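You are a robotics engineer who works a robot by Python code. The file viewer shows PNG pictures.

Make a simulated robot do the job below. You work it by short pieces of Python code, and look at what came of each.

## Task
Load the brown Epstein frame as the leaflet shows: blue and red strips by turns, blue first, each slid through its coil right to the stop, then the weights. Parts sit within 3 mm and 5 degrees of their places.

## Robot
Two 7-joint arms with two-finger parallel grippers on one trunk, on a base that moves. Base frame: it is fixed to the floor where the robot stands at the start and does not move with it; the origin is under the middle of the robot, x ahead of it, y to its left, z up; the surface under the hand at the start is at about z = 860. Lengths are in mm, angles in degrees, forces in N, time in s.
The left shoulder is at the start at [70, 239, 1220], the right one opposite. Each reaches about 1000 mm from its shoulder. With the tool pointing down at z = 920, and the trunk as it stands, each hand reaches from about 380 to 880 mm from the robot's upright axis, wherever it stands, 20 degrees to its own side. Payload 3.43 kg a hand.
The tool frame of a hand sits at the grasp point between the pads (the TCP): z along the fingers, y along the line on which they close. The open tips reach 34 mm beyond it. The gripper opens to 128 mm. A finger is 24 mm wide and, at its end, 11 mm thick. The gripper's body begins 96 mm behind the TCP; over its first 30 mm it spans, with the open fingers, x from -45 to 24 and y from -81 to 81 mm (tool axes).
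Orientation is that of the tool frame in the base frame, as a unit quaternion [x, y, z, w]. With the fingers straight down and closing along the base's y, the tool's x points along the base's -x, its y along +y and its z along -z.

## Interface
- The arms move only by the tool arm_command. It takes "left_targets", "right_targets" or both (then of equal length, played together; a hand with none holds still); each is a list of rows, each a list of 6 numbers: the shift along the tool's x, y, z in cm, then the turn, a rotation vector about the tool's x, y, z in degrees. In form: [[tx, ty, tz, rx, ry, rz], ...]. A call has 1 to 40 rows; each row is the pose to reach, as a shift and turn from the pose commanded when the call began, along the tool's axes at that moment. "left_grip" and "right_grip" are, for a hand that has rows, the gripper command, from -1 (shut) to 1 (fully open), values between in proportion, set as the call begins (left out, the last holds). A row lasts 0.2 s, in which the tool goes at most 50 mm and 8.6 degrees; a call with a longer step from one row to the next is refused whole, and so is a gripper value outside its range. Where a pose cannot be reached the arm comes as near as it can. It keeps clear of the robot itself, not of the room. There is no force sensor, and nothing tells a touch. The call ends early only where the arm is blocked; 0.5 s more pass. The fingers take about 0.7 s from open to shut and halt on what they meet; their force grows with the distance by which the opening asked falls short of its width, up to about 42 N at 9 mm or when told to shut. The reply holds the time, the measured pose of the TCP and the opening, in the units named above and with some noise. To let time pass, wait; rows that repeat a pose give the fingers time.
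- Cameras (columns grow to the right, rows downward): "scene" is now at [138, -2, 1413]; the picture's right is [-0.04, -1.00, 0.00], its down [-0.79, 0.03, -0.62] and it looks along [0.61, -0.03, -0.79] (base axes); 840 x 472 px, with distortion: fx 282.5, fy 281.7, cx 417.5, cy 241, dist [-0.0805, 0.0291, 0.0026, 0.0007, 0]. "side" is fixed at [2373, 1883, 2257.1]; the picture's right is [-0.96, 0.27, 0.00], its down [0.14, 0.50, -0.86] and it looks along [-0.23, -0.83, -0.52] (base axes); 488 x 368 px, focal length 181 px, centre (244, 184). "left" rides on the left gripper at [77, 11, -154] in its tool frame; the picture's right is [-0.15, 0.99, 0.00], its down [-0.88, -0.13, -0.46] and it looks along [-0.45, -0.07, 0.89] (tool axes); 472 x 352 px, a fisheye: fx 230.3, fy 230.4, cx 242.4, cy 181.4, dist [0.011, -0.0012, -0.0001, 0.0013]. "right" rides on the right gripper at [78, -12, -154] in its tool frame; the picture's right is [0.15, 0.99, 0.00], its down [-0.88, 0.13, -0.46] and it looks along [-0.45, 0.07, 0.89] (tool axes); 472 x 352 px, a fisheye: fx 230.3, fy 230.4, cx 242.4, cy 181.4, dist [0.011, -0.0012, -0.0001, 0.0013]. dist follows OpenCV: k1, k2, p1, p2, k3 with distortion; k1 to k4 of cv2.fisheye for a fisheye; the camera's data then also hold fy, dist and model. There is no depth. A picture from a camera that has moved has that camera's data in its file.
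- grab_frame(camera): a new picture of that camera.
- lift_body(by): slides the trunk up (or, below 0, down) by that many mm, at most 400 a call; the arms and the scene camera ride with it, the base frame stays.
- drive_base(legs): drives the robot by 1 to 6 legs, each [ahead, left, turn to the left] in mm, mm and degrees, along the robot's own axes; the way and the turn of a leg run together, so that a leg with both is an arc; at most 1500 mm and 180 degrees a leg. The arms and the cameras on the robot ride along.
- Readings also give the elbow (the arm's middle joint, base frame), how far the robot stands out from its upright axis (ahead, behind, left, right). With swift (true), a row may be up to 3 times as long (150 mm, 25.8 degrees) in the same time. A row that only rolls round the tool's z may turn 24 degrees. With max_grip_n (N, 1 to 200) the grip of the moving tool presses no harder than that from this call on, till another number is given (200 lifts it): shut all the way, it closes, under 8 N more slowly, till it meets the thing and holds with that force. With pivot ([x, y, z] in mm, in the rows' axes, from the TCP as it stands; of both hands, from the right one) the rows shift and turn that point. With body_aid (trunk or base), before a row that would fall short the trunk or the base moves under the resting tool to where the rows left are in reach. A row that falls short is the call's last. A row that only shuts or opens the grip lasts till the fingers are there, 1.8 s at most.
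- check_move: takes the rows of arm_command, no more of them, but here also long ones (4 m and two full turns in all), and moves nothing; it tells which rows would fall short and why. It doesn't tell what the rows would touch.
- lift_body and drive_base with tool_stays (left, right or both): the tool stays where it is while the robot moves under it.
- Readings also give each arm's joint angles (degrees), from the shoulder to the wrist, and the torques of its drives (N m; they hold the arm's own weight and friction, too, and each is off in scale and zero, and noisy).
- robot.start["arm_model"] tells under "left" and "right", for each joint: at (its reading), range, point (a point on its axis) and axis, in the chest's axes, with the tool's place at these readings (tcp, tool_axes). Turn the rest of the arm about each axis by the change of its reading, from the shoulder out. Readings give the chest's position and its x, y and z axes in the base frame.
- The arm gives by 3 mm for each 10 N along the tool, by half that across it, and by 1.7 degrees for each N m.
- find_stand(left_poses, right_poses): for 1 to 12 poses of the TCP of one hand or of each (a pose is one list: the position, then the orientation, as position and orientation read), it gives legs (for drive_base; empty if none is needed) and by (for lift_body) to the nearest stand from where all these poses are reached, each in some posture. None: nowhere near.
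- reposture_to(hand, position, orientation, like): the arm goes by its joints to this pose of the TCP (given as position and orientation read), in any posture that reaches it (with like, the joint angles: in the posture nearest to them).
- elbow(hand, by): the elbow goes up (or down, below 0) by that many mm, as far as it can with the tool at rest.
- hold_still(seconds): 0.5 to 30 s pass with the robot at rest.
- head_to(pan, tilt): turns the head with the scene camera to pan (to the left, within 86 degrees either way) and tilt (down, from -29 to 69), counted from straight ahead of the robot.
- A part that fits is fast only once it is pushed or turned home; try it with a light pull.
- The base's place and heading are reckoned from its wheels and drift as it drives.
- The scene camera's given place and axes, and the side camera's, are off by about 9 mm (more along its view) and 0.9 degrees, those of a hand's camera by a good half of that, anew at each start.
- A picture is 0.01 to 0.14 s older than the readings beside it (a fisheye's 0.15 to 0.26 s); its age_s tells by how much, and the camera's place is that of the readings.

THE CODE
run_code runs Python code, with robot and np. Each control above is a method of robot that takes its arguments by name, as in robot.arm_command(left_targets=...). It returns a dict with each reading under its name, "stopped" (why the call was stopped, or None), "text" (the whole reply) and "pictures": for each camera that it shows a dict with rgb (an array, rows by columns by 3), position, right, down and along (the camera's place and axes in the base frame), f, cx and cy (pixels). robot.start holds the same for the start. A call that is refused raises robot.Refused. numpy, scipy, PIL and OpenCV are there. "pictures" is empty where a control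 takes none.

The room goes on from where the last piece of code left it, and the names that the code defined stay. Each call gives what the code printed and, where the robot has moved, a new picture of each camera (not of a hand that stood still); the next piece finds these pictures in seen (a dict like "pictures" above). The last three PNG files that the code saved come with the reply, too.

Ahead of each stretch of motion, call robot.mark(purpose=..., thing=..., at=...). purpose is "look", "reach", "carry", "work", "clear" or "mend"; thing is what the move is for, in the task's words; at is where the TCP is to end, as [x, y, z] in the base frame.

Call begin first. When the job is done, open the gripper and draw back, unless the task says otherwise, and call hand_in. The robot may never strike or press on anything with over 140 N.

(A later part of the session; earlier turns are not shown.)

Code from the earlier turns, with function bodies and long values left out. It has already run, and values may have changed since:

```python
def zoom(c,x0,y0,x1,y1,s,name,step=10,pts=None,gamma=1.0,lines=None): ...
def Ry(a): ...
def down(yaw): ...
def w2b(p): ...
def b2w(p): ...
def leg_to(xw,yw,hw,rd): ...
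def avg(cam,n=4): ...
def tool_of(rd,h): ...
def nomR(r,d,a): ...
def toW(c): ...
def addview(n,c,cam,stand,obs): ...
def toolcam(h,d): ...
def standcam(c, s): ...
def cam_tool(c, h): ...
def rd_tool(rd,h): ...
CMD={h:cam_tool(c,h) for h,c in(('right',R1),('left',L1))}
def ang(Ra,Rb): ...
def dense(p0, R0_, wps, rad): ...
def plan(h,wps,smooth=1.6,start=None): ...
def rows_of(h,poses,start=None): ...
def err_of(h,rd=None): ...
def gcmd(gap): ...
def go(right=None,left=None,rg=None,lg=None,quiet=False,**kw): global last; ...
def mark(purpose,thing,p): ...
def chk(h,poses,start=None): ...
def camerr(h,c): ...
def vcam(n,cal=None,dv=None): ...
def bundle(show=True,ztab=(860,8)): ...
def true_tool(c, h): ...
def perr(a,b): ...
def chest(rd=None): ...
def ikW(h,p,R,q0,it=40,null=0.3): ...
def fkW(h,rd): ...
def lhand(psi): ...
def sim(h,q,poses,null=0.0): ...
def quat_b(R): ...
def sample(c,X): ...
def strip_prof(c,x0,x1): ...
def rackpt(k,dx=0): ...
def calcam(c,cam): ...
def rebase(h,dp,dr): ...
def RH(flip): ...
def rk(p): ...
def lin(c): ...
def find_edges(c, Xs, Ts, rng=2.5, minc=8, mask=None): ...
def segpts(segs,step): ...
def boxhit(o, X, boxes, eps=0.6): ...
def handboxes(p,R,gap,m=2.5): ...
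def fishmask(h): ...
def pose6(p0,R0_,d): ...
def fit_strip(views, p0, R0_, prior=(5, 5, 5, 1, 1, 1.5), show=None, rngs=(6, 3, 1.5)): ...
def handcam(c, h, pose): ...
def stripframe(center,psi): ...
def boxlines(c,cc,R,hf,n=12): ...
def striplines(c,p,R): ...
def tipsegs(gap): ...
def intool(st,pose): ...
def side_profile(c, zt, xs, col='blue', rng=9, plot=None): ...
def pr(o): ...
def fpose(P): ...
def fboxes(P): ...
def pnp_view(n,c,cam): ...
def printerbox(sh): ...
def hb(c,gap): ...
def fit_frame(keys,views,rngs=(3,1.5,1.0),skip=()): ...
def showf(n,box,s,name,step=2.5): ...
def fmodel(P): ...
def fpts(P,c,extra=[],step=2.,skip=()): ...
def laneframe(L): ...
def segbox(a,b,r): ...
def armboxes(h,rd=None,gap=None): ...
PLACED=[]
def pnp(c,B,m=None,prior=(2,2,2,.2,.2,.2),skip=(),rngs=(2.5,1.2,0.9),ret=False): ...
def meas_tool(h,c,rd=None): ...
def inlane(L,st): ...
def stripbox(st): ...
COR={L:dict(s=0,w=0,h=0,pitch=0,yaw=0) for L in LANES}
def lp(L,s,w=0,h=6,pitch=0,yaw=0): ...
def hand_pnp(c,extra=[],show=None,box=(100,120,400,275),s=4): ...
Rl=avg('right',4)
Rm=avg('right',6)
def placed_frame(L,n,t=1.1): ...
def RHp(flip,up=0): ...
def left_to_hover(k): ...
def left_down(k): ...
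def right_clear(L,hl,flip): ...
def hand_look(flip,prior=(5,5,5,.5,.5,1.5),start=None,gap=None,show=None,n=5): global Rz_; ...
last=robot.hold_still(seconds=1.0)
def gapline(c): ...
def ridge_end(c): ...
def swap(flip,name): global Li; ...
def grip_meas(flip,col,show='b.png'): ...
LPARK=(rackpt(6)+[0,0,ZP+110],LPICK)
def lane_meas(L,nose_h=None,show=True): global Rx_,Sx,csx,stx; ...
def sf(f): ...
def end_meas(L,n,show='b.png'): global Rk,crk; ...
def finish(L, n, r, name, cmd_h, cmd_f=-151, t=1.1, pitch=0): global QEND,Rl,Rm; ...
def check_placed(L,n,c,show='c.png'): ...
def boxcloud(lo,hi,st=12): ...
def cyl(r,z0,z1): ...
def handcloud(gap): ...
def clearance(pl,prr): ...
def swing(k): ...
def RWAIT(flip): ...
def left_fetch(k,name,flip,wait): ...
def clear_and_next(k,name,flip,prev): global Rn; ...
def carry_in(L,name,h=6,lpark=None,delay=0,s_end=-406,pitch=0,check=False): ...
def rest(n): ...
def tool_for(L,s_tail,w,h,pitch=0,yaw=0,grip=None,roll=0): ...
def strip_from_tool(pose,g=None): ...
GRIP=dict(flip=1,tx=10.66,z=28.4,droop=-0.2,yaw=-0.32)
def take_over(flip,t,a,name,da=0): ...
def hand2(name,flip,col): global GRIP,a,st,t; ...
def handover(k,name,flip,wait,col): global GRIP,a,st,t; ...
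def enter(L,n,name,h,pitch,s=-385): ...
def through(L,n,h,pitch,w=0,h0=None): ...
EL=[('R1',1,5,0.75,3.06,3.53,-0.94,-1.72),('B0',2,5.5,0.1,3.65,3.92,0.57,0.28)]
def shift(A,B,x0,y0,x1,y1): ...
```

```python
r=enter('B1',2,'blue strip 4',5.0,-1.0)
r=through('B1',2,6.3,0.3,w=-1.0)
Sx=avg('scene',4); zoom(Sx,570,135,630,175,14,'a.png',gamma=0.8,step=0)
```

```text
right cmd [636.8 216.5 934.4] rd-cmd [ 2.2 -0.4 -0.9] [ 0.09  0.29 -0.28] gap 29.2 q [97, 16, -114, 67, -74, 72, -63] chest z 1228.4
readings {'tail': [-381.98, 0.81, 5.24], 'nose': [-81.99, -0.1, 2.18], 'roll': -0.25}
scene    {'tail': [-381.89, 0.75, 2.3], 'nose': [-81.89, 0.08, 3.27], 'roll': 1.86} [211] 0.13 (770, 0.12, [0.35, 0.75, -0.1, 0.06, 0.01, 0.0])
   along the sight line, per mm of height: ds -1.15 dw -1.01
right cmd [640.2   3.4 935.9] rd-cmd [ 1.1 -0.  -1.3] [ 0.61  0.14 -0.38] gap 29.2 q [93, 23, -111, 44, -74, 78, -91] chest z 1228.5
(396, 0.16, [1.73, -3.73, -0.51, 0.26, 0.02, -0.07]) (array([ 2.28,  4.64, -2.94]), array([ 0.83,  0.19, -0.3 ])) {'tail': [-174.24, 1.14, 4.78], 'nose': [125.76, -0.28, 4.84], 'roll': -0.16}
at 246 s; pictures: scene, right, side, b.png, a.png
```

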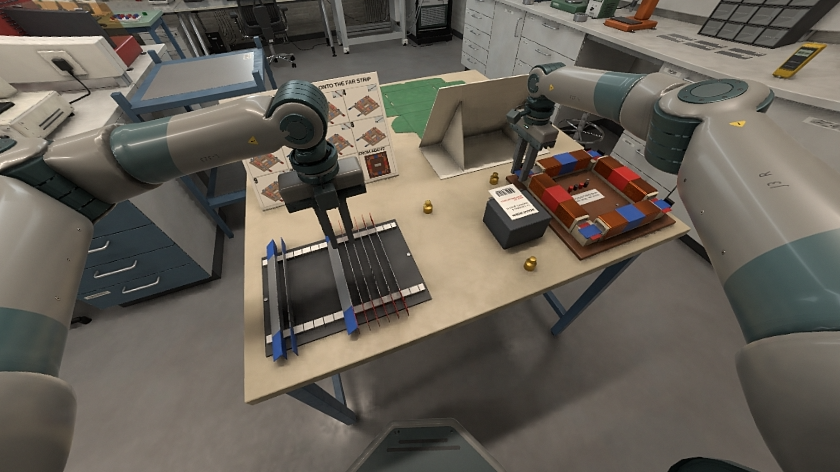

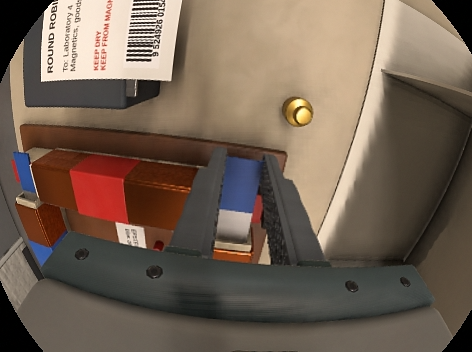

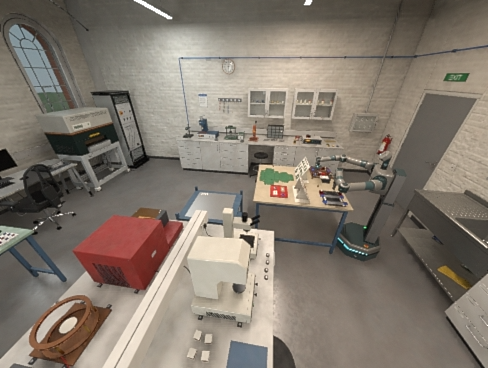

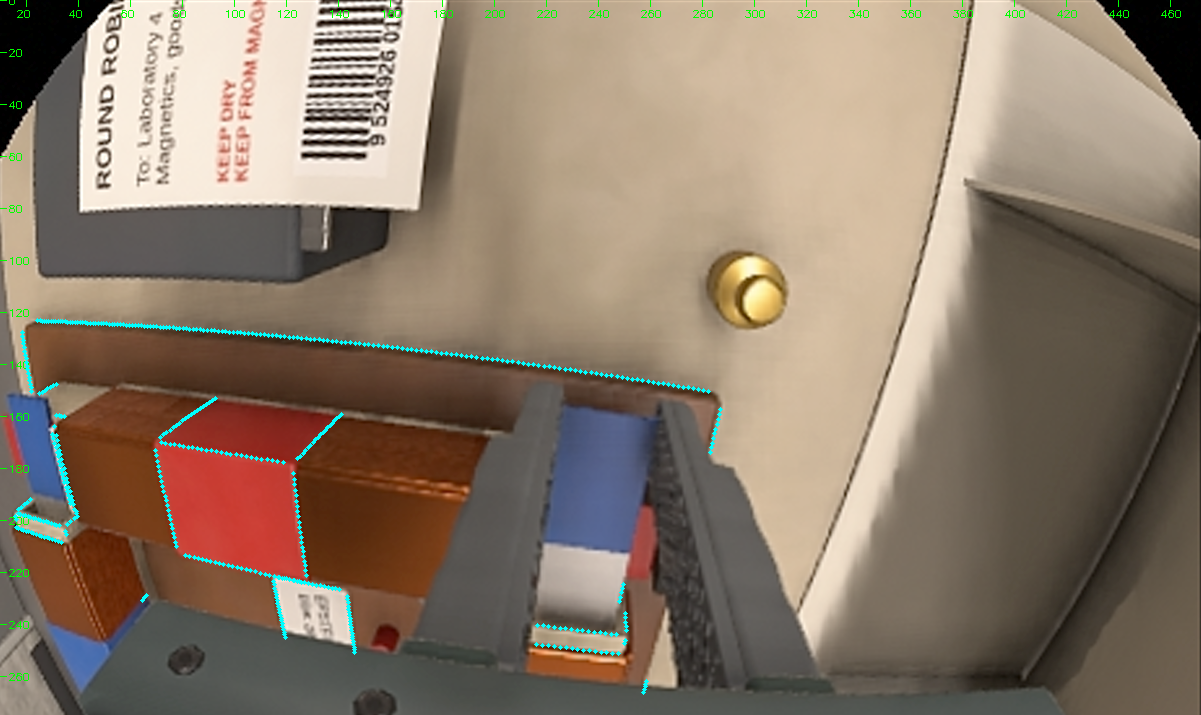

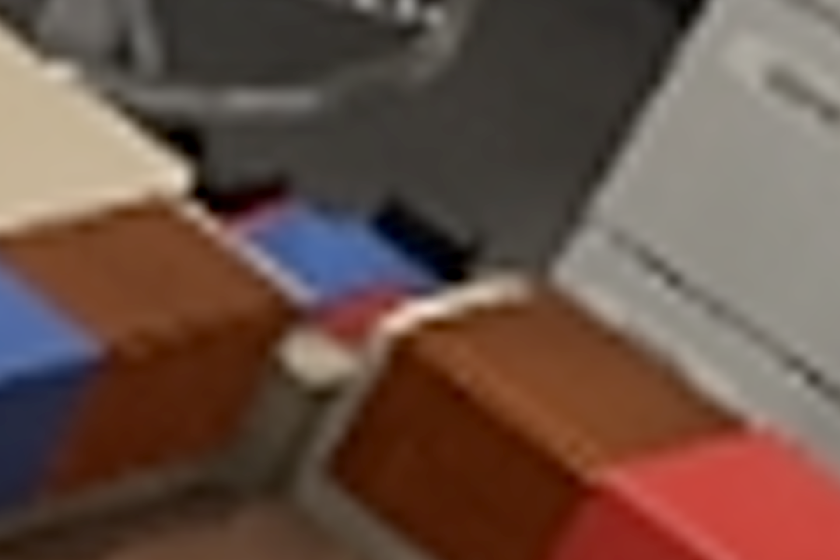

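```python
EL.append(('B1',2,6.3,0.3,4.78,4.84,1.14+1,-0.28+1))
def finish(L,n,r,name,cmd_h,cmd_f=-151,t=1.1,pitch=0,cmd_w=0,over=-147.2):
    ds=r['tail'][0]-sf(cmd_f); dw=cmd_w-r['tail'][1]; hl=cmd_h-(r['tail'][2]-(n*t+t/2+1.0))
    dy=-np.degrees((r['nose'][1]-r['tail'][1])/300)*0.7
    q=lambda f,up=0: lp(L,sf(f)-ds,dw,hl+up,pitch,dy)
    print('ds',round(ds,2),'dw',round(dw,2),'hl',round(hl,2))
    go(right=plan('right',[(*q(-148),3)],1),quiet=True)
    mark('work',name+', push to the stop',q(-147)[0])
    back=-148-GRIP['tx']-12-5
    go(right=[CMD['right']]*2+plan('right',[(*q(back),14)],1),rg=40,quiet=True)
    global Rl,Rm,QEND
    Rl=avg('right',3)
    go(right=[CMD['right']]+plan('right',[(*q(-155),9),(*q(over),3.5)],1),rg=4); print(last['right_joint torques'])
    Rm=avg('right',4); pf=placed_frame(L,n)
    tt,cr,info=hand_pnp(Rm,[stripbox(pf)]); f=inlane(L,strip_from_tool(tt)); ff=f['tail'][0]+GRIP['tx']+12; print('finger front at s =',round(ff,2),info[:2])
    QEND=q; return ff
ff=finish('B1',2,r,'blue strip 4',6.3,pitch=0.3,cmd_w=-1.0,over=-147.8)
Sx=avg('scene',4); zoom(Sx,570,135,630,175,14,'a.png',gamma=0.8,step=0)
```

```text
ds -2.99 dw -2.14 hl 5.27
right cmd [639.2  -2.8 934.9] rd-cmd [ 1.9  6.6 -0.3] [0.96 0.07 0.26] gap 4.2 q [94, 23, -114, 43, -71, 77, -93] chest z 1224.2
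[32.13, 2.49, 3.69, -6.42, -2.63, -0.87, -0.08]
finger front at s = -150.26 (393, 0.15)
at 251 s; pictures: scene, right, side, a.png
```

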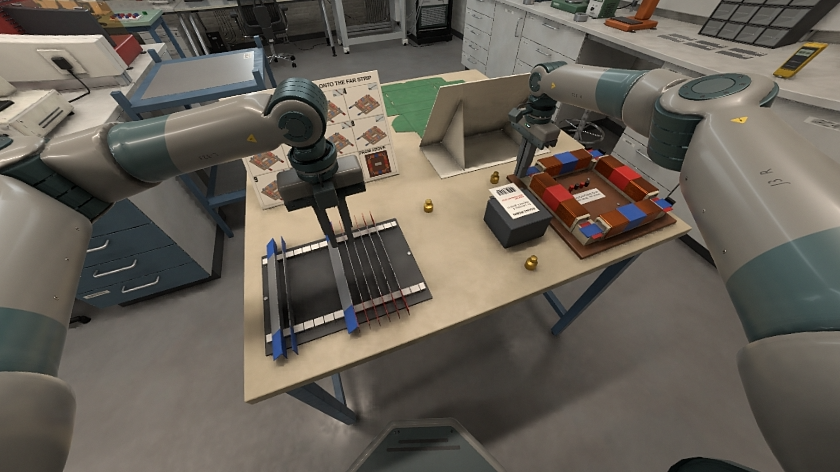

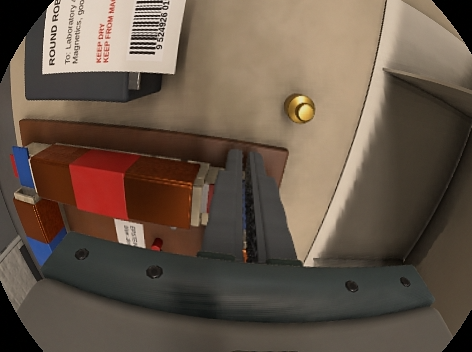

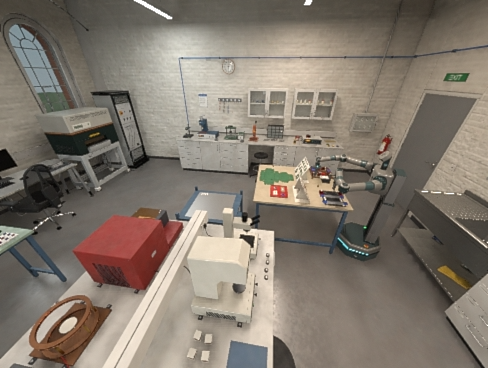

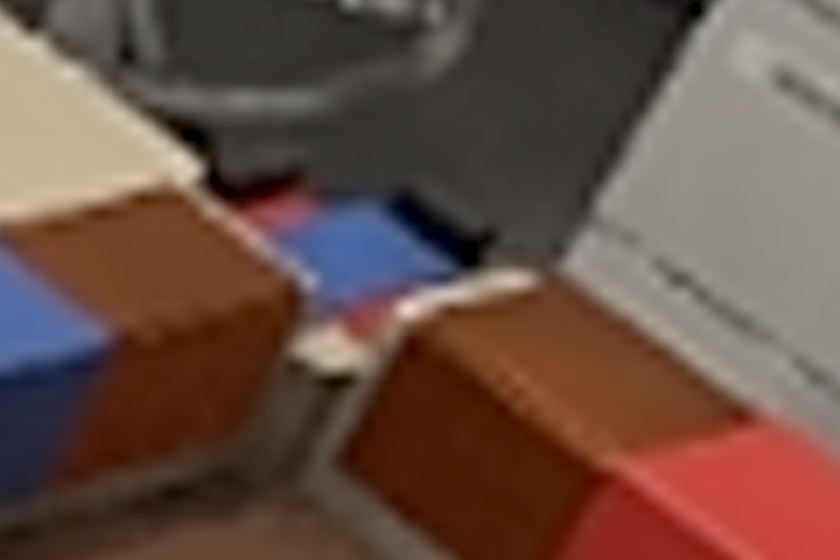

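```python
clear_and_next(2,'red strip 3',1,'blue strip 4')
st=check_placed('B1',2,Rn); PLACED.append(stripbox(placed_frame('B1',2)))
```

```text
right cmd [ 318.2  279.9 1114. ] rd-cmd [ 0.5  0.1 -0.1] [ 0.    0.   -0.02] gap 52.1 q [140, 31, -126, 134, -61, 60, 103] chest z 1226.3
left cmd [506.9 446.9 900.5] rd-cmd [ 0.6 -2.8  0.3] [ 0.03 -0.11 -0.08] gap 7.9 q [77, 26, -87, 109, -102, 91, 102] chest z 1226.3
placed B1 2 {'tail': [-149.46, -1.42, 2.75], 'nose': [150.52, 2.15, 2.75], 'roll': -0.0} [64] 0.13 (698, 0.16)
at 258 s; pictures: scene, right, left, side, c.png
```

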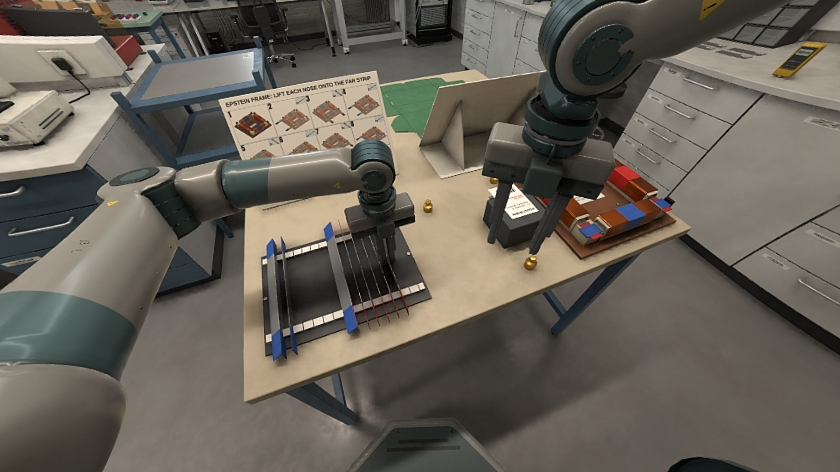

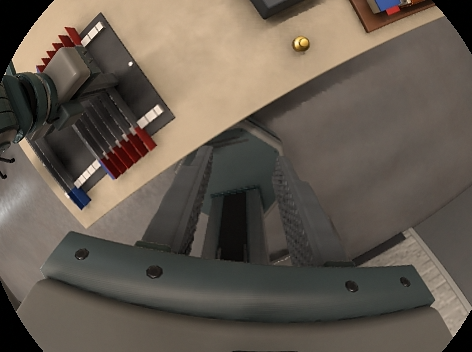

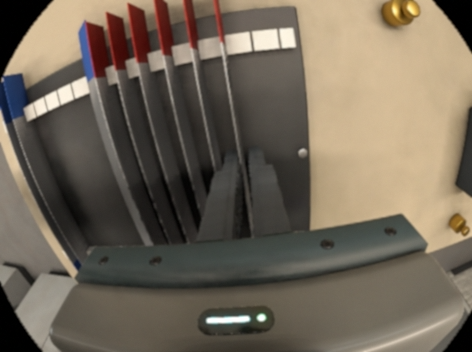

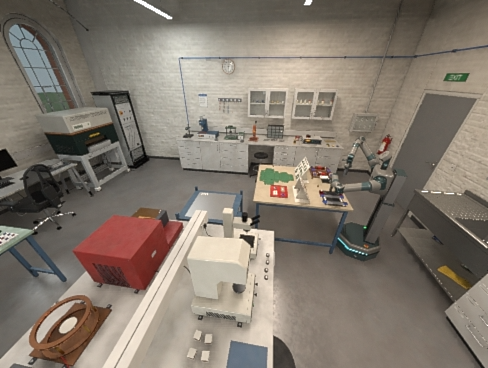

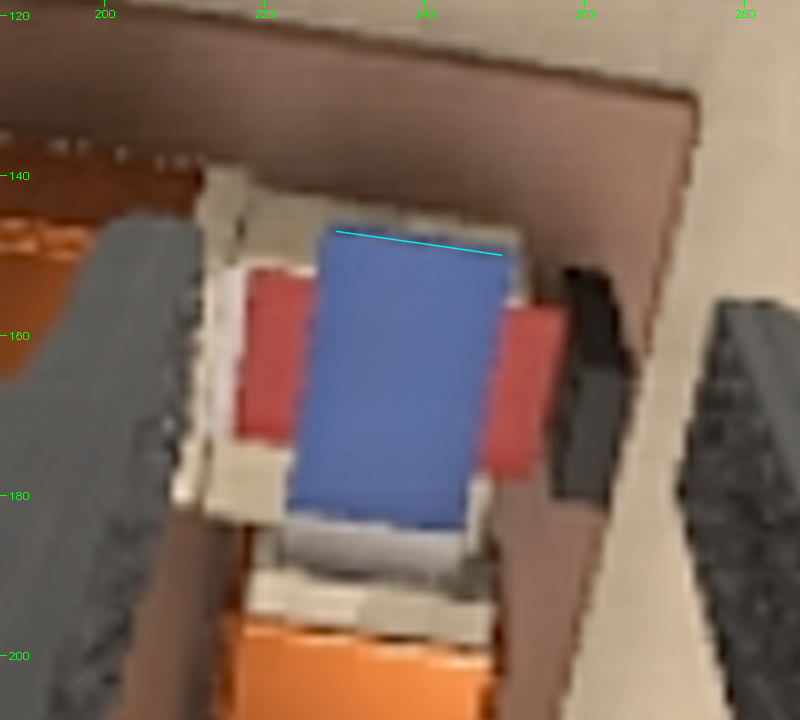

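```python
handover(2,'red strip 3',1,True,'red')
```

```text
gap line 1.4 [-0.13, -0.85, 0.08]
gap line 1.44 159.5 159.5
right cmd [ 415.7  341.7 1114. ] rd-cmd [2.4 3.2 0.4] [ 0.23 -0.03  0.08] gap 52.1 q [132, 18, -122, 116, -57, 62, 100] chest z 1228.9
left cmd [ 535.6  268.6 1045. ] rd-cmd [1.6 0.4 1. ] [ 0.08 -0.01  0.39] gap 0.0 q [53, 13, -46, 70, -51, 76, 14] chest z 1228.9
gap line 1.3
strip in right tool [-10.53   0.44  70.81] roll,droop,yaw [-0.01  0.82 -0.08] [125] 0.14
right cmd [ 415.4  341.4 1069.8] rd-cmd [1.6 2.7 0.5] [ 0.34 -0.05  0.13] gap 52.1 q [130, 17, -125, 118, -62, 57, 102] chest z 1227.6
strip in right tool [-9.98  1.27 27.9 ] roll,droop,yaw [-0.01  0.69 -0.05] [127] 0.17
gap 29.1
strip in right tool [-9.77  0.25 26.6 ] roll,droop,yaw [ 0.01  0.73 -0.36] [112] 0.18
[(110.0, -2.64, 32.0), (120.0, -2.74, 34.0), (130.0, -2.86, 35.0), (140.0, -2.95, 34.0), (-118.0, -0.77, 19.0), (-124.0, -0.68, 18.0)]
raw droop in left view 0.48 (array([2.1 , 2.02, 1.56]), array([ 0.109, -0.222, -0.157])) (array([ 0.79,  1.56, -0.75]), array([0.355, 0.104, 0.108]))
{'flip': 1, 'tx': np.float64(9.76890959789835), 'z': np.float64(27.50081848021196), 'droop': -0.2, 'yaw': np.float64(-0.3555494977267167)}
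at 269 s; pictures: scene, right, left, side, b.png
```

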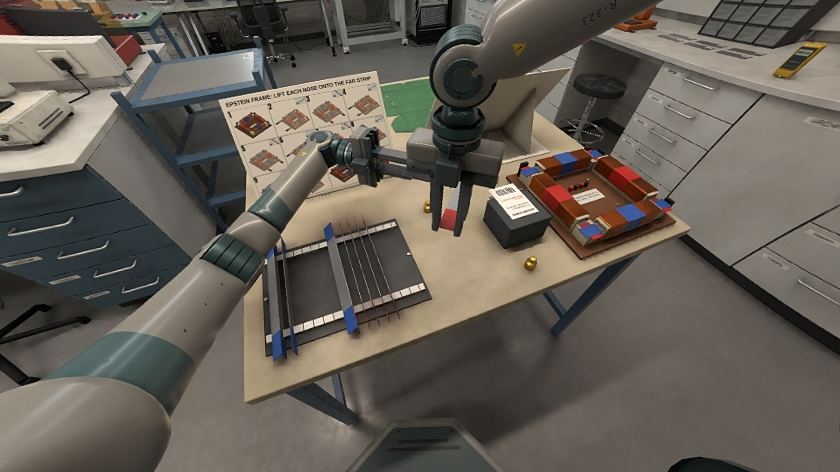

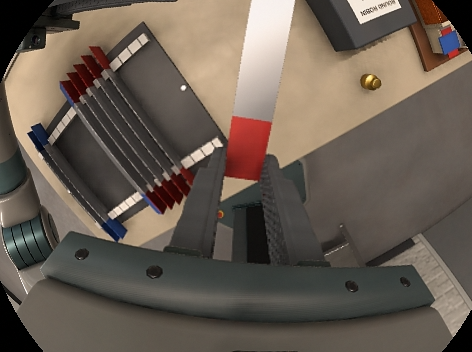

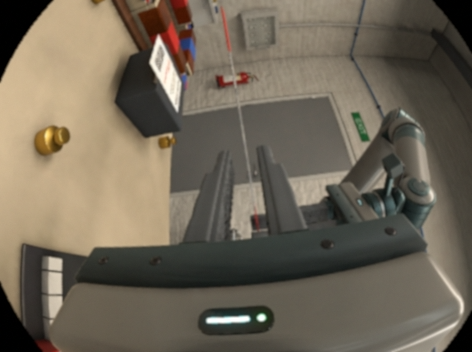

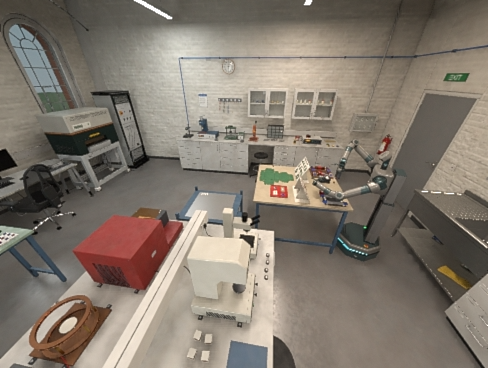

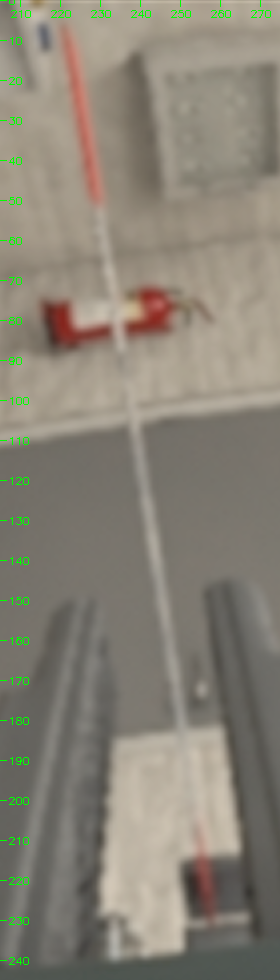

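```python
carry_in('R0','red strip 3',rest(3)+2.5,pitch=-0.85,s_end=-402)
r=lane_meas('R0',rest(3))
```

```text
right cmd [123.1 -44.1 936.8] rd-cmd [ 1.2 -0.5 -1.4] [ 0.3  -0.36 -0.1 ] gap 29.0 q [118, 101, -124, 132, -98, 89, 12] chest z 1227.4
readings {'tail': [-404.22, -0.57, 6.35], 'nose': [-104.24, -1.0, 2.98], 'roll': 0.31}
scene    {'tail': [-402.27, -0.63, 7.26], 'nose': [-102.28, -0.44, 4.42], 'roll': 0.25} [249] 0.09 (1098, 0.14, [-0.1, 1.22, 0.01, 0.08, 0.05, -0.05])
   along the sight line, per mm of height: ds -0.57 dw 1.07
   nose if resting [-101.95, -1.05, 3.85]
at 275 s; pictures: scene, right, side, a.png
```

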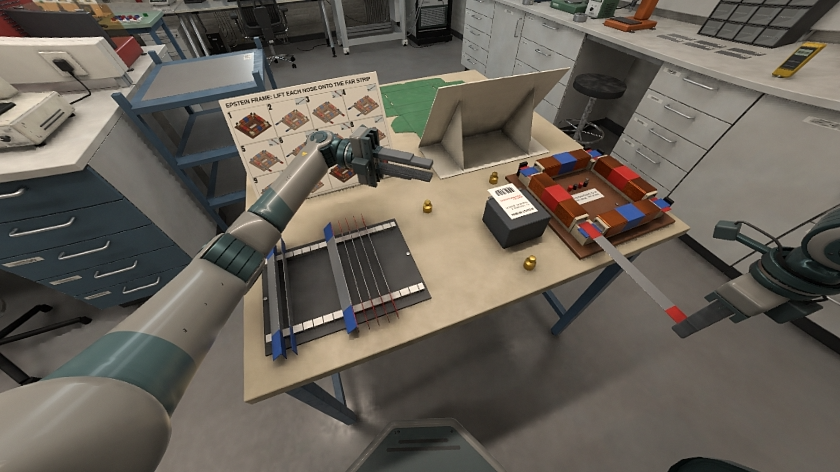

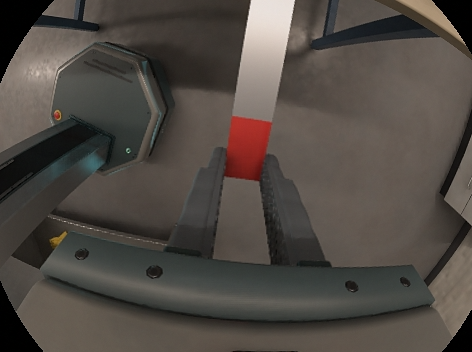

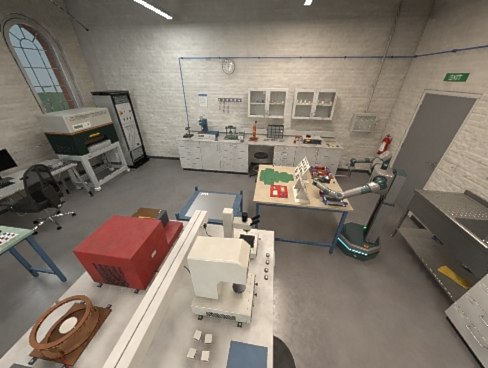

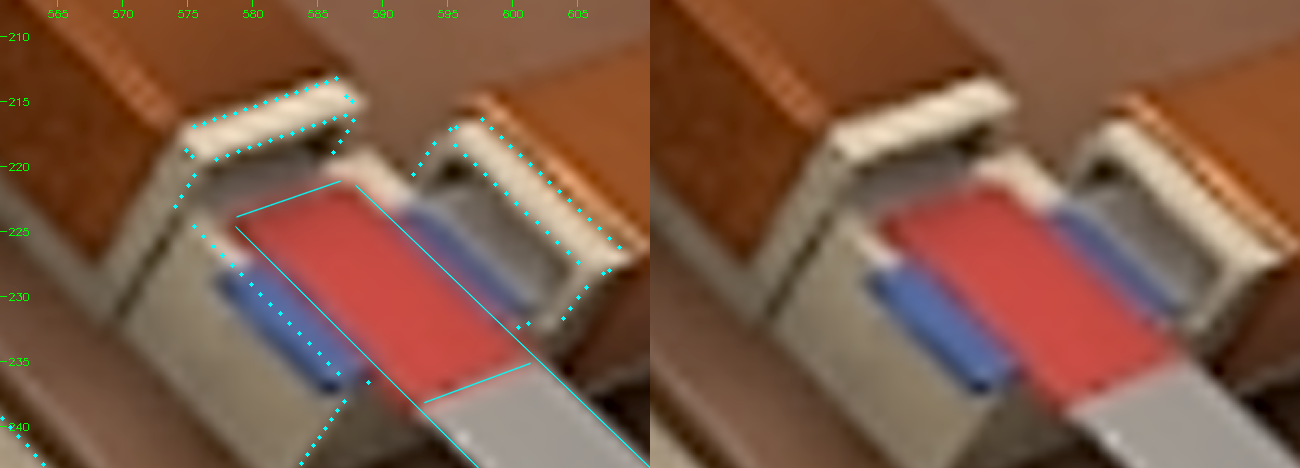

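```python
def enter(L,n,name,h,pitch,s=-385,dw=0,s0=-400):
    mark('work',name+', slide through its coil',lp(L,sf(-151),0,h,0)[0])
    COR[L]['w']+=dw
    wps=[(*lp(L,s0,0,h,pitch),1.6)] if abs(dw)>0.35 else []
    go(right=plan('right',wps+[(*lp(L,s,0,h,pitch),4.5)],1))
    r=lane_meas(L); 
    assert r['nose'][0]>-89 and r['tail'][0]>-389
    return r
r=enter('R0',3,'red strip 3',6.3,-0.7,dw=1.0)
r=through('R0',3,7.2,0.65,w=-0.8)
Sx=avg('scene',4); zoom(Sx,500,150,560,190,14,'a.png',gamma=0.8,step=0)
```

```text
right cmd [140.  -42.8 936.7] rd-cmd [ 1.2  1.2 -3.6] [ 0.12 -0.49 -0.1 ] gap 29.0 q [117, 98, -124, 131, -98, 87, 14] chest z 1227.4
readings {'tail': [-386.44, 1.04, 4.78], 'nose': [-86.44, 0.78, 2.64], 'roll': 0.19}
scene    {'tail': [-384.94, 0.89, 5.14], 'nose': [-84.94, 0.54, 3.93], 'roll': -0.49} [230] 0.07 (1108, 0.13, [-0.12, 1.28, 0.04, 0.08, 0.05, -0.04])
   along the sight line, per mm of height: ds -0.61 dw 1.07
right cmd [351.5 -39.2 937.9] rd-cmd [-0.5  2.  -1.2] [ 0.41 -0.01  0.02] gap 29.0 q [107, 66, -122, 108, -88, 73, 20] chest z 1228.0
(450, 0.23, [1.44, -2.62, 0.22, -0.15, -0.13, 0.11]) (array([ 0.65,  0.35, -2.32]), array([ 0.35,  0.14, -0.21])) {'tail': [-174.67, 0.34, 6.9], 'nose': [125.32, -0.61, 8.58], 'roll': 0.36}
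at 281 s; pictures: scene, right, side, b.png, a.png
```

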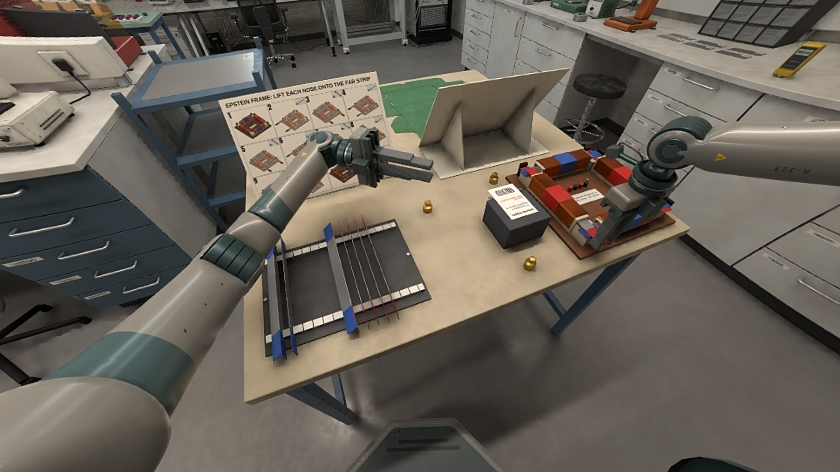

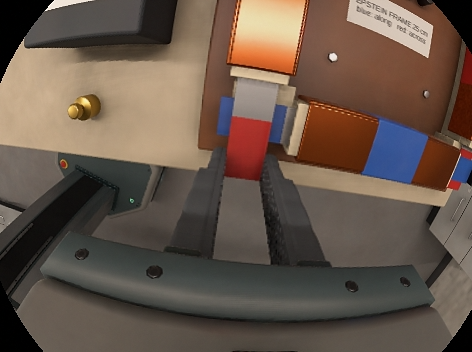

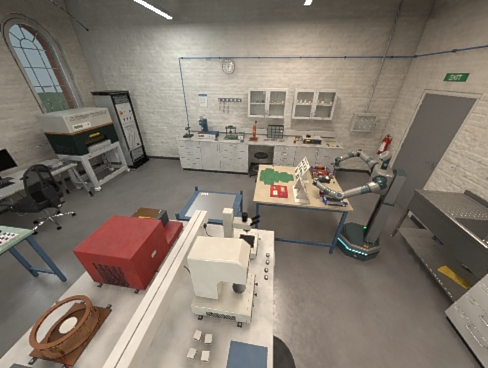

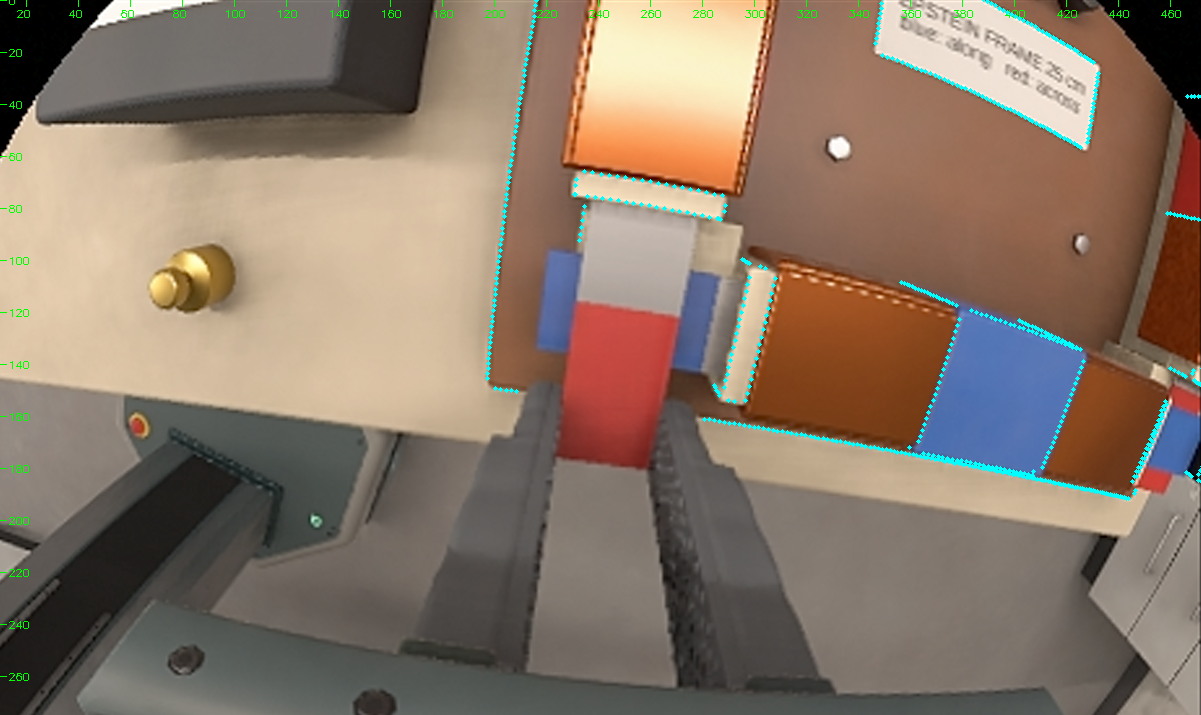

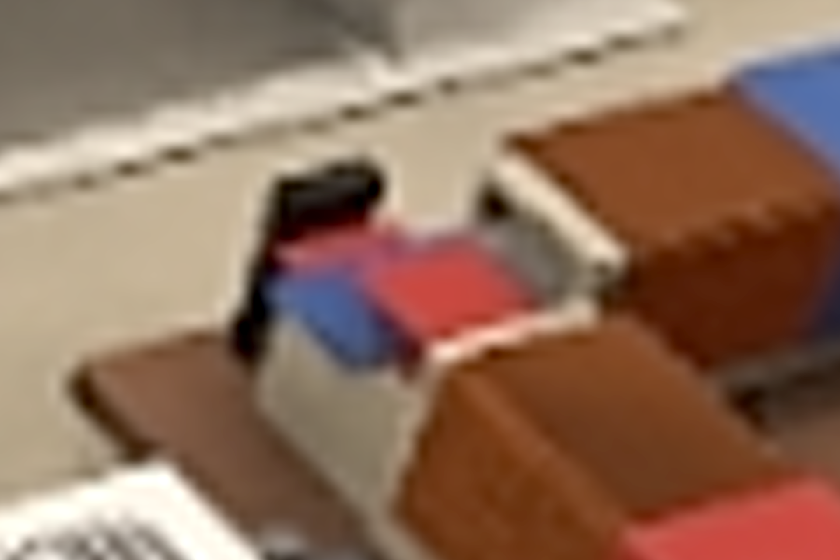

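```python
EL.append(('R0',3,7.2,0.65,6.9,8.58,0.34+.8,-0.61+.8))
ff=finish('R0',3,r,'red strip 3',7.2,pitch=0.35,cmd_w=-0.8,over=-148)
Sx=avg('scene',4); zoom(Sx,500,150,560,190,14,'a.png',gamma=0.8,step=0)
assert -150.7<ff<-148
clear_and_next(3,'red strip 4',1,'red strip 3')
st=check_placed('R0',3,Rn); PLACED.append(stripbox(placed_frame('R0',3)))
```

```text
ds -1.9 dw -1.14 hl 5.15
right cmd [356.6 -39.4 935.8] rd-cmd [-2.4 -0.5 -1.1] [ 0.34  0.03 -0.22] gap 3.7 q [109, 64, -123, 106, -87, 72, 19] chest z 1223.9
[17.55, -9.83, 9.89, -1.08, -0.34, -0.98, -0.04]
finger front at s = -149.24 (464, 0.26)
right cmd [ 318.2  279.9 1114. ] rd-cmd [ 2.2  2.6 -0.8] [ 0.29 -0.39  0.24] gap 52.0 q [127, 36, -110, 134, -66, 73, 110] chest z 1228.9
left cmd [506.5 467.9 900.5] rd-cmd [ 1.5 -0.   0.5] [ 0.16 -0.2  -0.08] gap 8.0 q [76, 29, -86, 112, -103, 92, 101] chest z 1228.9
placed R0 3 {'tail': [-149.77, -1.07, 3.85], 'nose': [150.23, -0.69, 3.85], 'roll': -0.0} [62] 0.11 (727, 0.15)
at 292 s; pictures: scene, right, left, side, a.png, c.png
```

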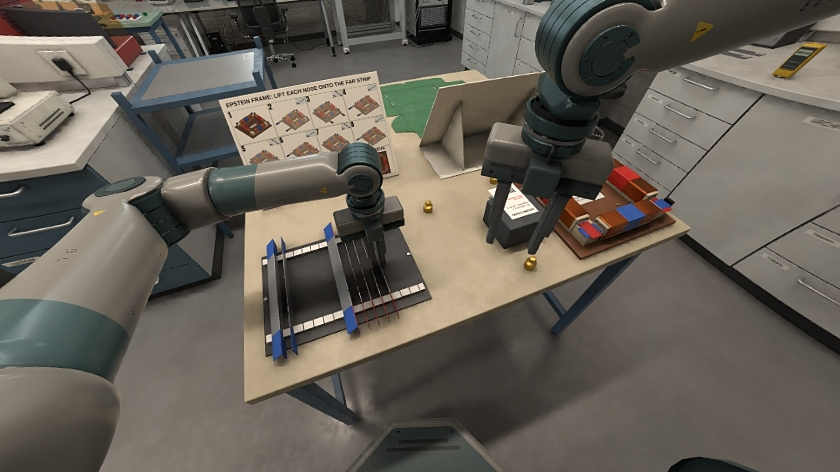

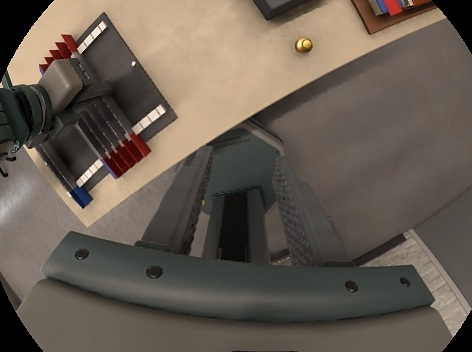

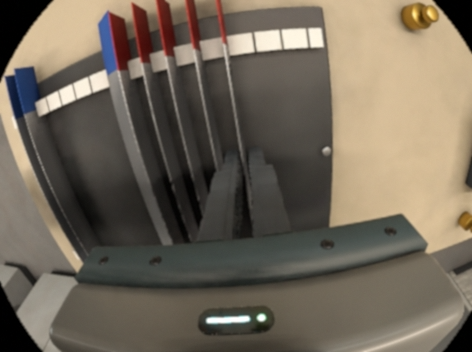

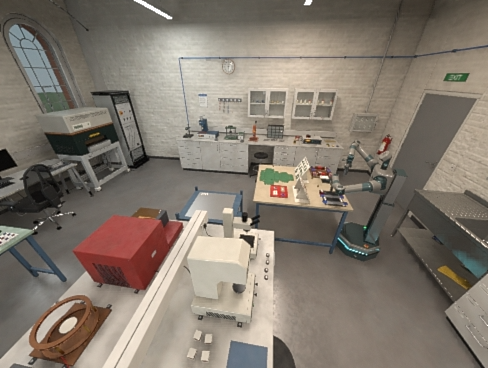

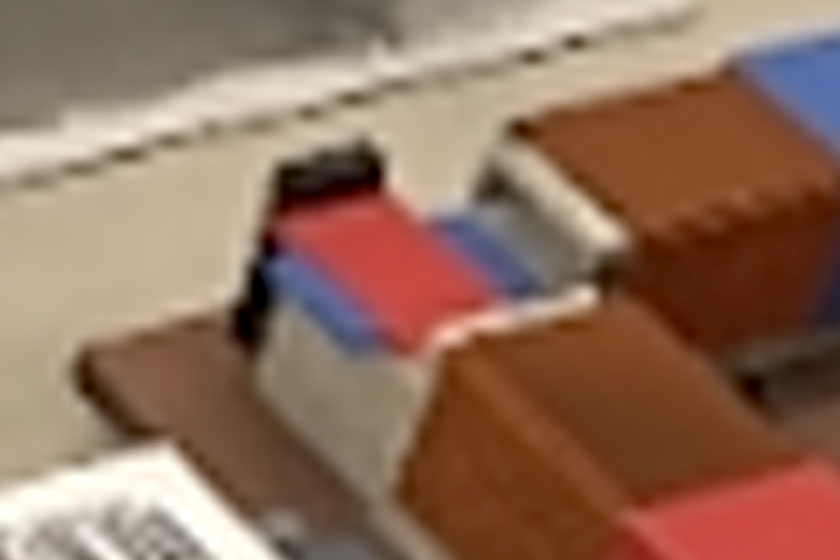

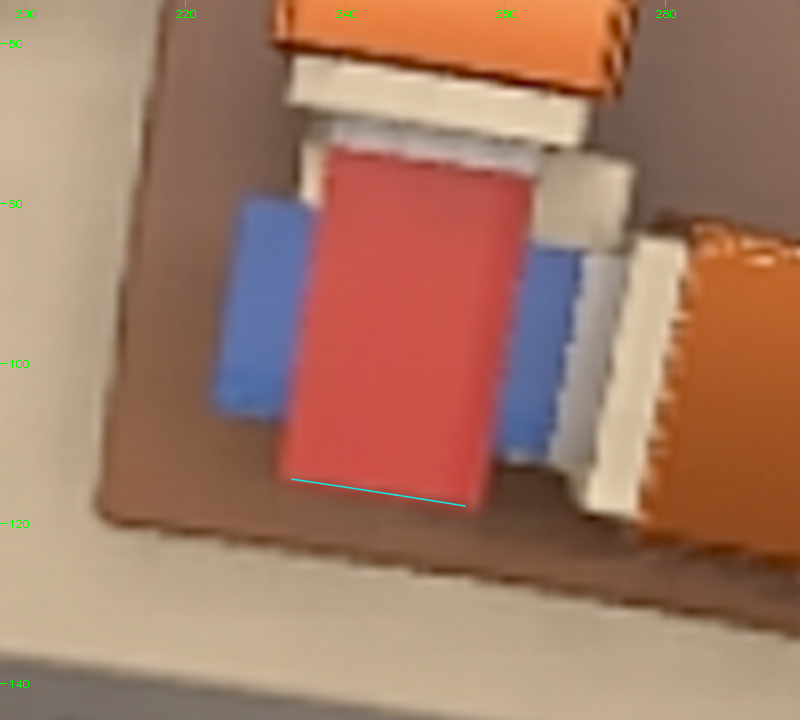

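```python
handover(3,'red strip 4',1,True,'red')
COR['R1']['w']+=0.4
carry_in('R1','red strip 4',rest(3)+2.7,pitch=-0.75,s_end=-402.5)
r=lane_meas('R1',rest(3))
```

```text
gap line 1.42 [0.04, -0.03, -0.01]
gap line 1.38 159.5 159.5
right cmd [ 415.7  341.7 1114. ] rd-cmd [ 0.6 -1.2  1.2] [0.13 0.1  0.24] gap 52.0 q [122, 23, -109, 116, -65, 74, 106] chest z 1228.7
left cmd [ 535.6  268.6 1045. ] rd-cmd [ 1.  -1.2  1.3] [-0.    0.   -0.01] gap 0.0 q [53, 12, -45, 70, -51, 76, 14] chest z 1228.7
gap line 1.3
strip in right tool [-12.24  -0.09  72.11] roll,droop,yaw [ 0.    0.67 -0.72] [128] 0.15
right cmd [ 414.5  342.9 1068.9] rd-cmd [ 2.5  1.3 -2.3] [0.24 0.08 0.23] gap 52.0 q [119, 22, -112, 118, -70, 69, 109] chest z 1227.0
strip in right tool [-10.23   1.92  25.72] roll,droop,yaw [ 0.01  0.44 -0.13] [128] 0.18
gap 29.1
strip in right tool [-9.98  0.24 24.46] roll,droop,yaw [ 0.02  0.51 -0.5 ] [110] 0.15
[(110.0, 0.13, 28.0), (120.0, 0.11, 28.0), (130.0, 0.11, 28.0), (140.0, 0.01, 26.0), (-118.0, -0.04, 16.0), (-124.0, -0.17, 18.0)]
raw droop in left view -0.05 (array([-0.82,  0.6 ,  0.4 ]), array([-0.007, -0.038, -0.132])) (array([ 0.89,  1.97, -2.39]), array([0.317, 0.004, 0.026]))
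{'flip': 1, 'tx': np.float64(9.982729570061739), 'z': np.float64(25.35760101455812), 'droop': -0.2, 'yaw': np.float64(-0.4969077710140306)}
right cmd [ 127.9 -293.5  934.8] rd-cmd [ 1.8  0.8 -3.2] [ 0.16 -0.18  0.12] gap 29.1 q [117, 93, -124, 85, -91, 83, -28] chest z 1225.1
readings {'tail': [-403.82, 1.07, 5.44], 'nose': [-103.84, 1.92, 1.78], 'roll': 0.18}
scene    {'tail': [-401.69, 2.55, 5.41], 'nose': [-101.69, 3.34, 4.18], 'roll': -1.74} [200] 0.12 (1104, 0.12, [-0.2, 0.89, -0.03, 0.06, 0.05, -0.03])
   along the sight line, per mm of height: ds -0.57 dw 1.55
   nose if resting [-101.5, 2.83, 3.85]
at 311 s; pictures: scene, right, left, side, b.png, a.png
```

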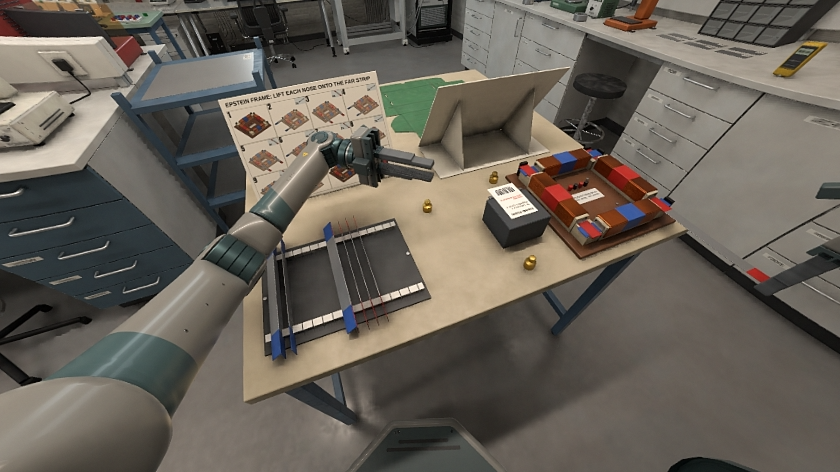

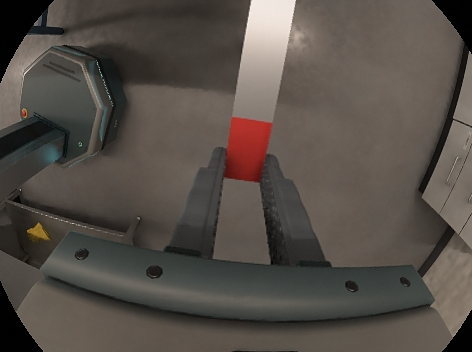

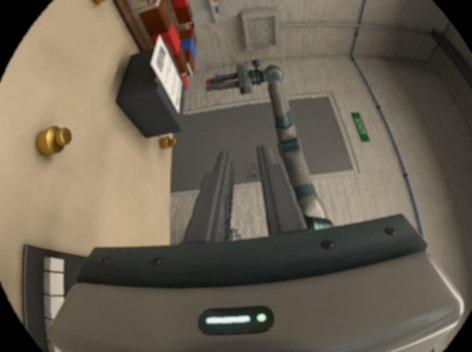

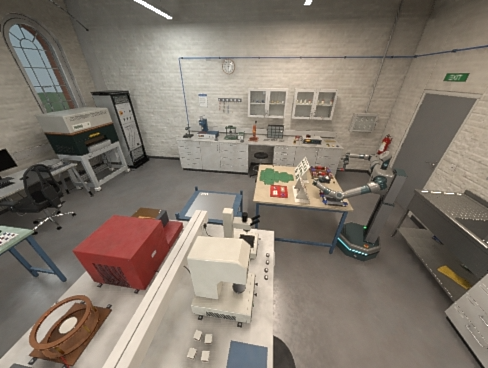

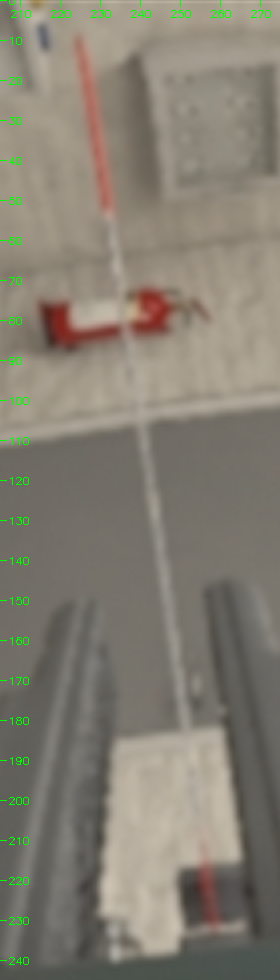

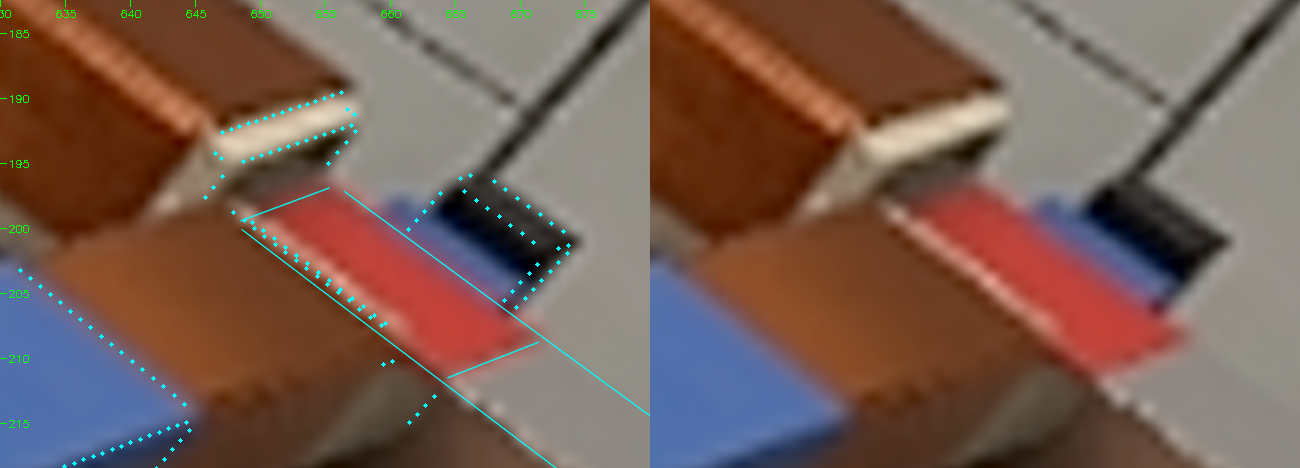

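```python
COR['R1']['w']-=2.2
go(right=plan('right',[(*lp('R1',-400.5,0,7.2,-0.55),1.6)],1))
r=lane_meas('R1',rest(3))
```

```text
right cmd [ 129.9 -295.6  935.5] rd-cmd [ 1.2  1.2 -2.8] [ 0.3  -0.06  0.34] gap 29.1 q [116, 92, -124, 84, -90, 83, -28] chest z 1225.1
readings {'tail': [-402.71, -1.5, 5.76], 'nose': [-102.73, 0.38, 2.2], 'roll': 0.29}
scene    {'tail': [-400.17, -0.4, 5.67], 'nose': [-100.18, 1.41, 4.04], 'roll': -1.61} [202] 0.1 (1099, 0.12, [-0.26, 1.05, 0.04, 0.07, 0.05, -0.03])
   along the sight line, per mm of height: ds -0.58 dw 1.56
   nose if resting [-100.07, 1.11, 3.85]
at 312 s; pictures: scene, right, side, a.png
```

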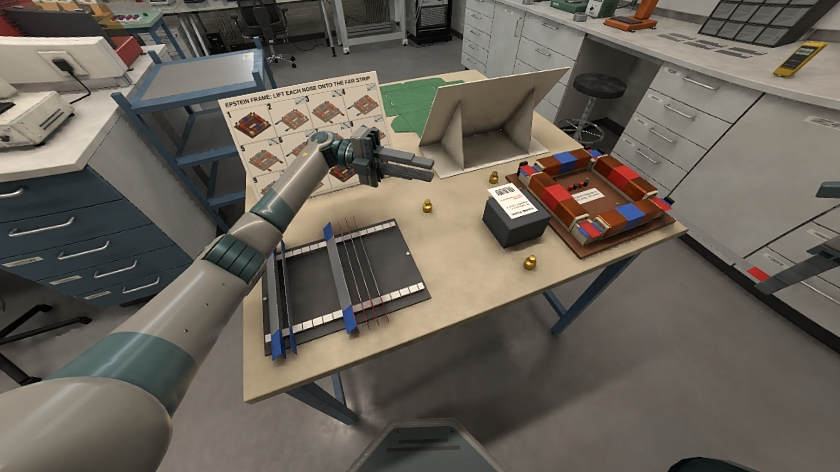

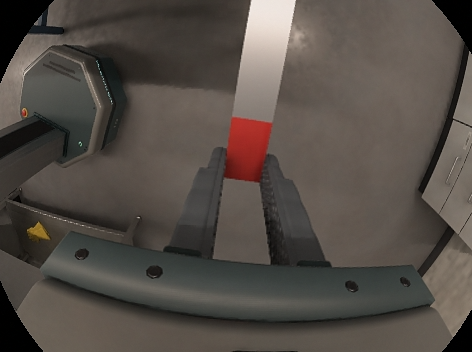

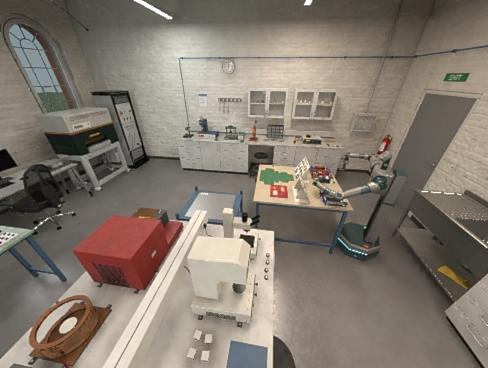

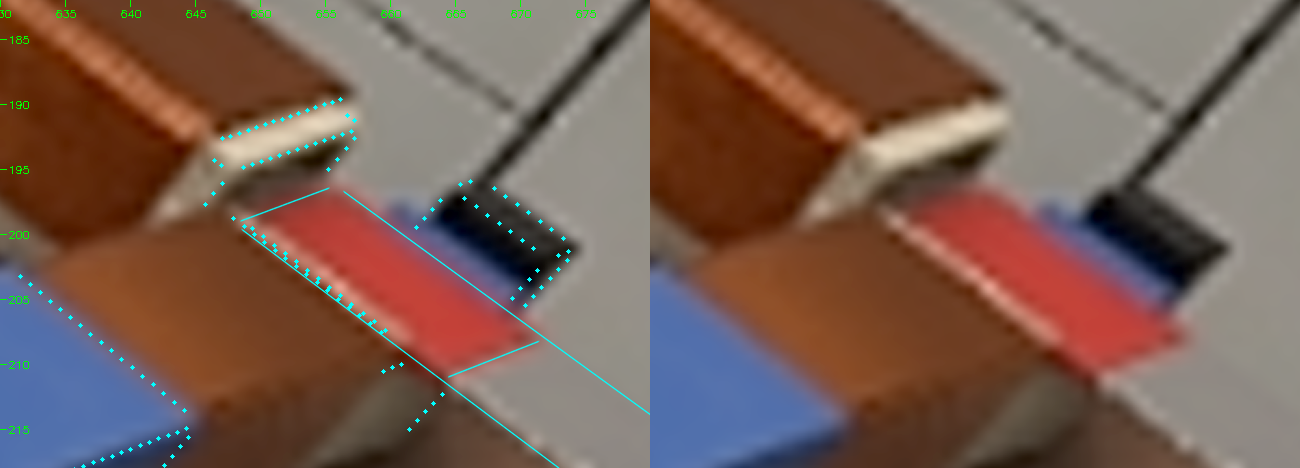

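```python
COR['R1']['yaw']-=0.08
r=enter('R1',3,'red strip 4',7.4,-0.5)
r=through('R1',3,8.0,0.7,w=2.0)
Sx=avg('scene',4); zoom(Sx,570,135,630,175,14,'a.png',gamma=0.8,step=0)
```

```text
right cmd [ 145.4 -295.3  935.7] rd-cmd [ 2.7  0.7 -3.2] [0.27 0.1  0.31] gap 29.1 q [115, 90, -124, 83, -89, 82, -27] chest z 1225.1
readings {'tail': [-386.15, -1.25, 6.47], 'nose': [-86.19, 0.08, 2.13], 'roll': 0.25}
scene    {'tail': [-383.62, -1.07, 5.73], 'nose': [-83.64, 0.23, 3.27], 'roll': -1.42} [165] 0.08 (1098, 0.12, [-0.02, 1.07, 0.08, 0.07, 0.04, -0.03])
   along the sight line, per mm of height: ds -0.61 dw 1.56
right cmd [ 356.8 -288.9  936.5] rd-cmd [ 1.5  1.5 -3.5] [ 0.18 -0.01 -0.27] gap 29.2 q [100, 61, -120, 58, -74, 75, -26] chest z 1226.5
(387, 0.27, [0.56, -0.69, 0.03, -0.23, 0.09, -0.0]) (array([ 1.3 ,  0.64, -3.37]), array([ 0.13,  0.2 , -0.25])) {'tail': [-174.25, 0.72, 6.66], 'nose': [125.74, -0.86, 8.26], 'roll': 0.14}
at 316 s; pictures: scene, right, side, b.png, a.png
```

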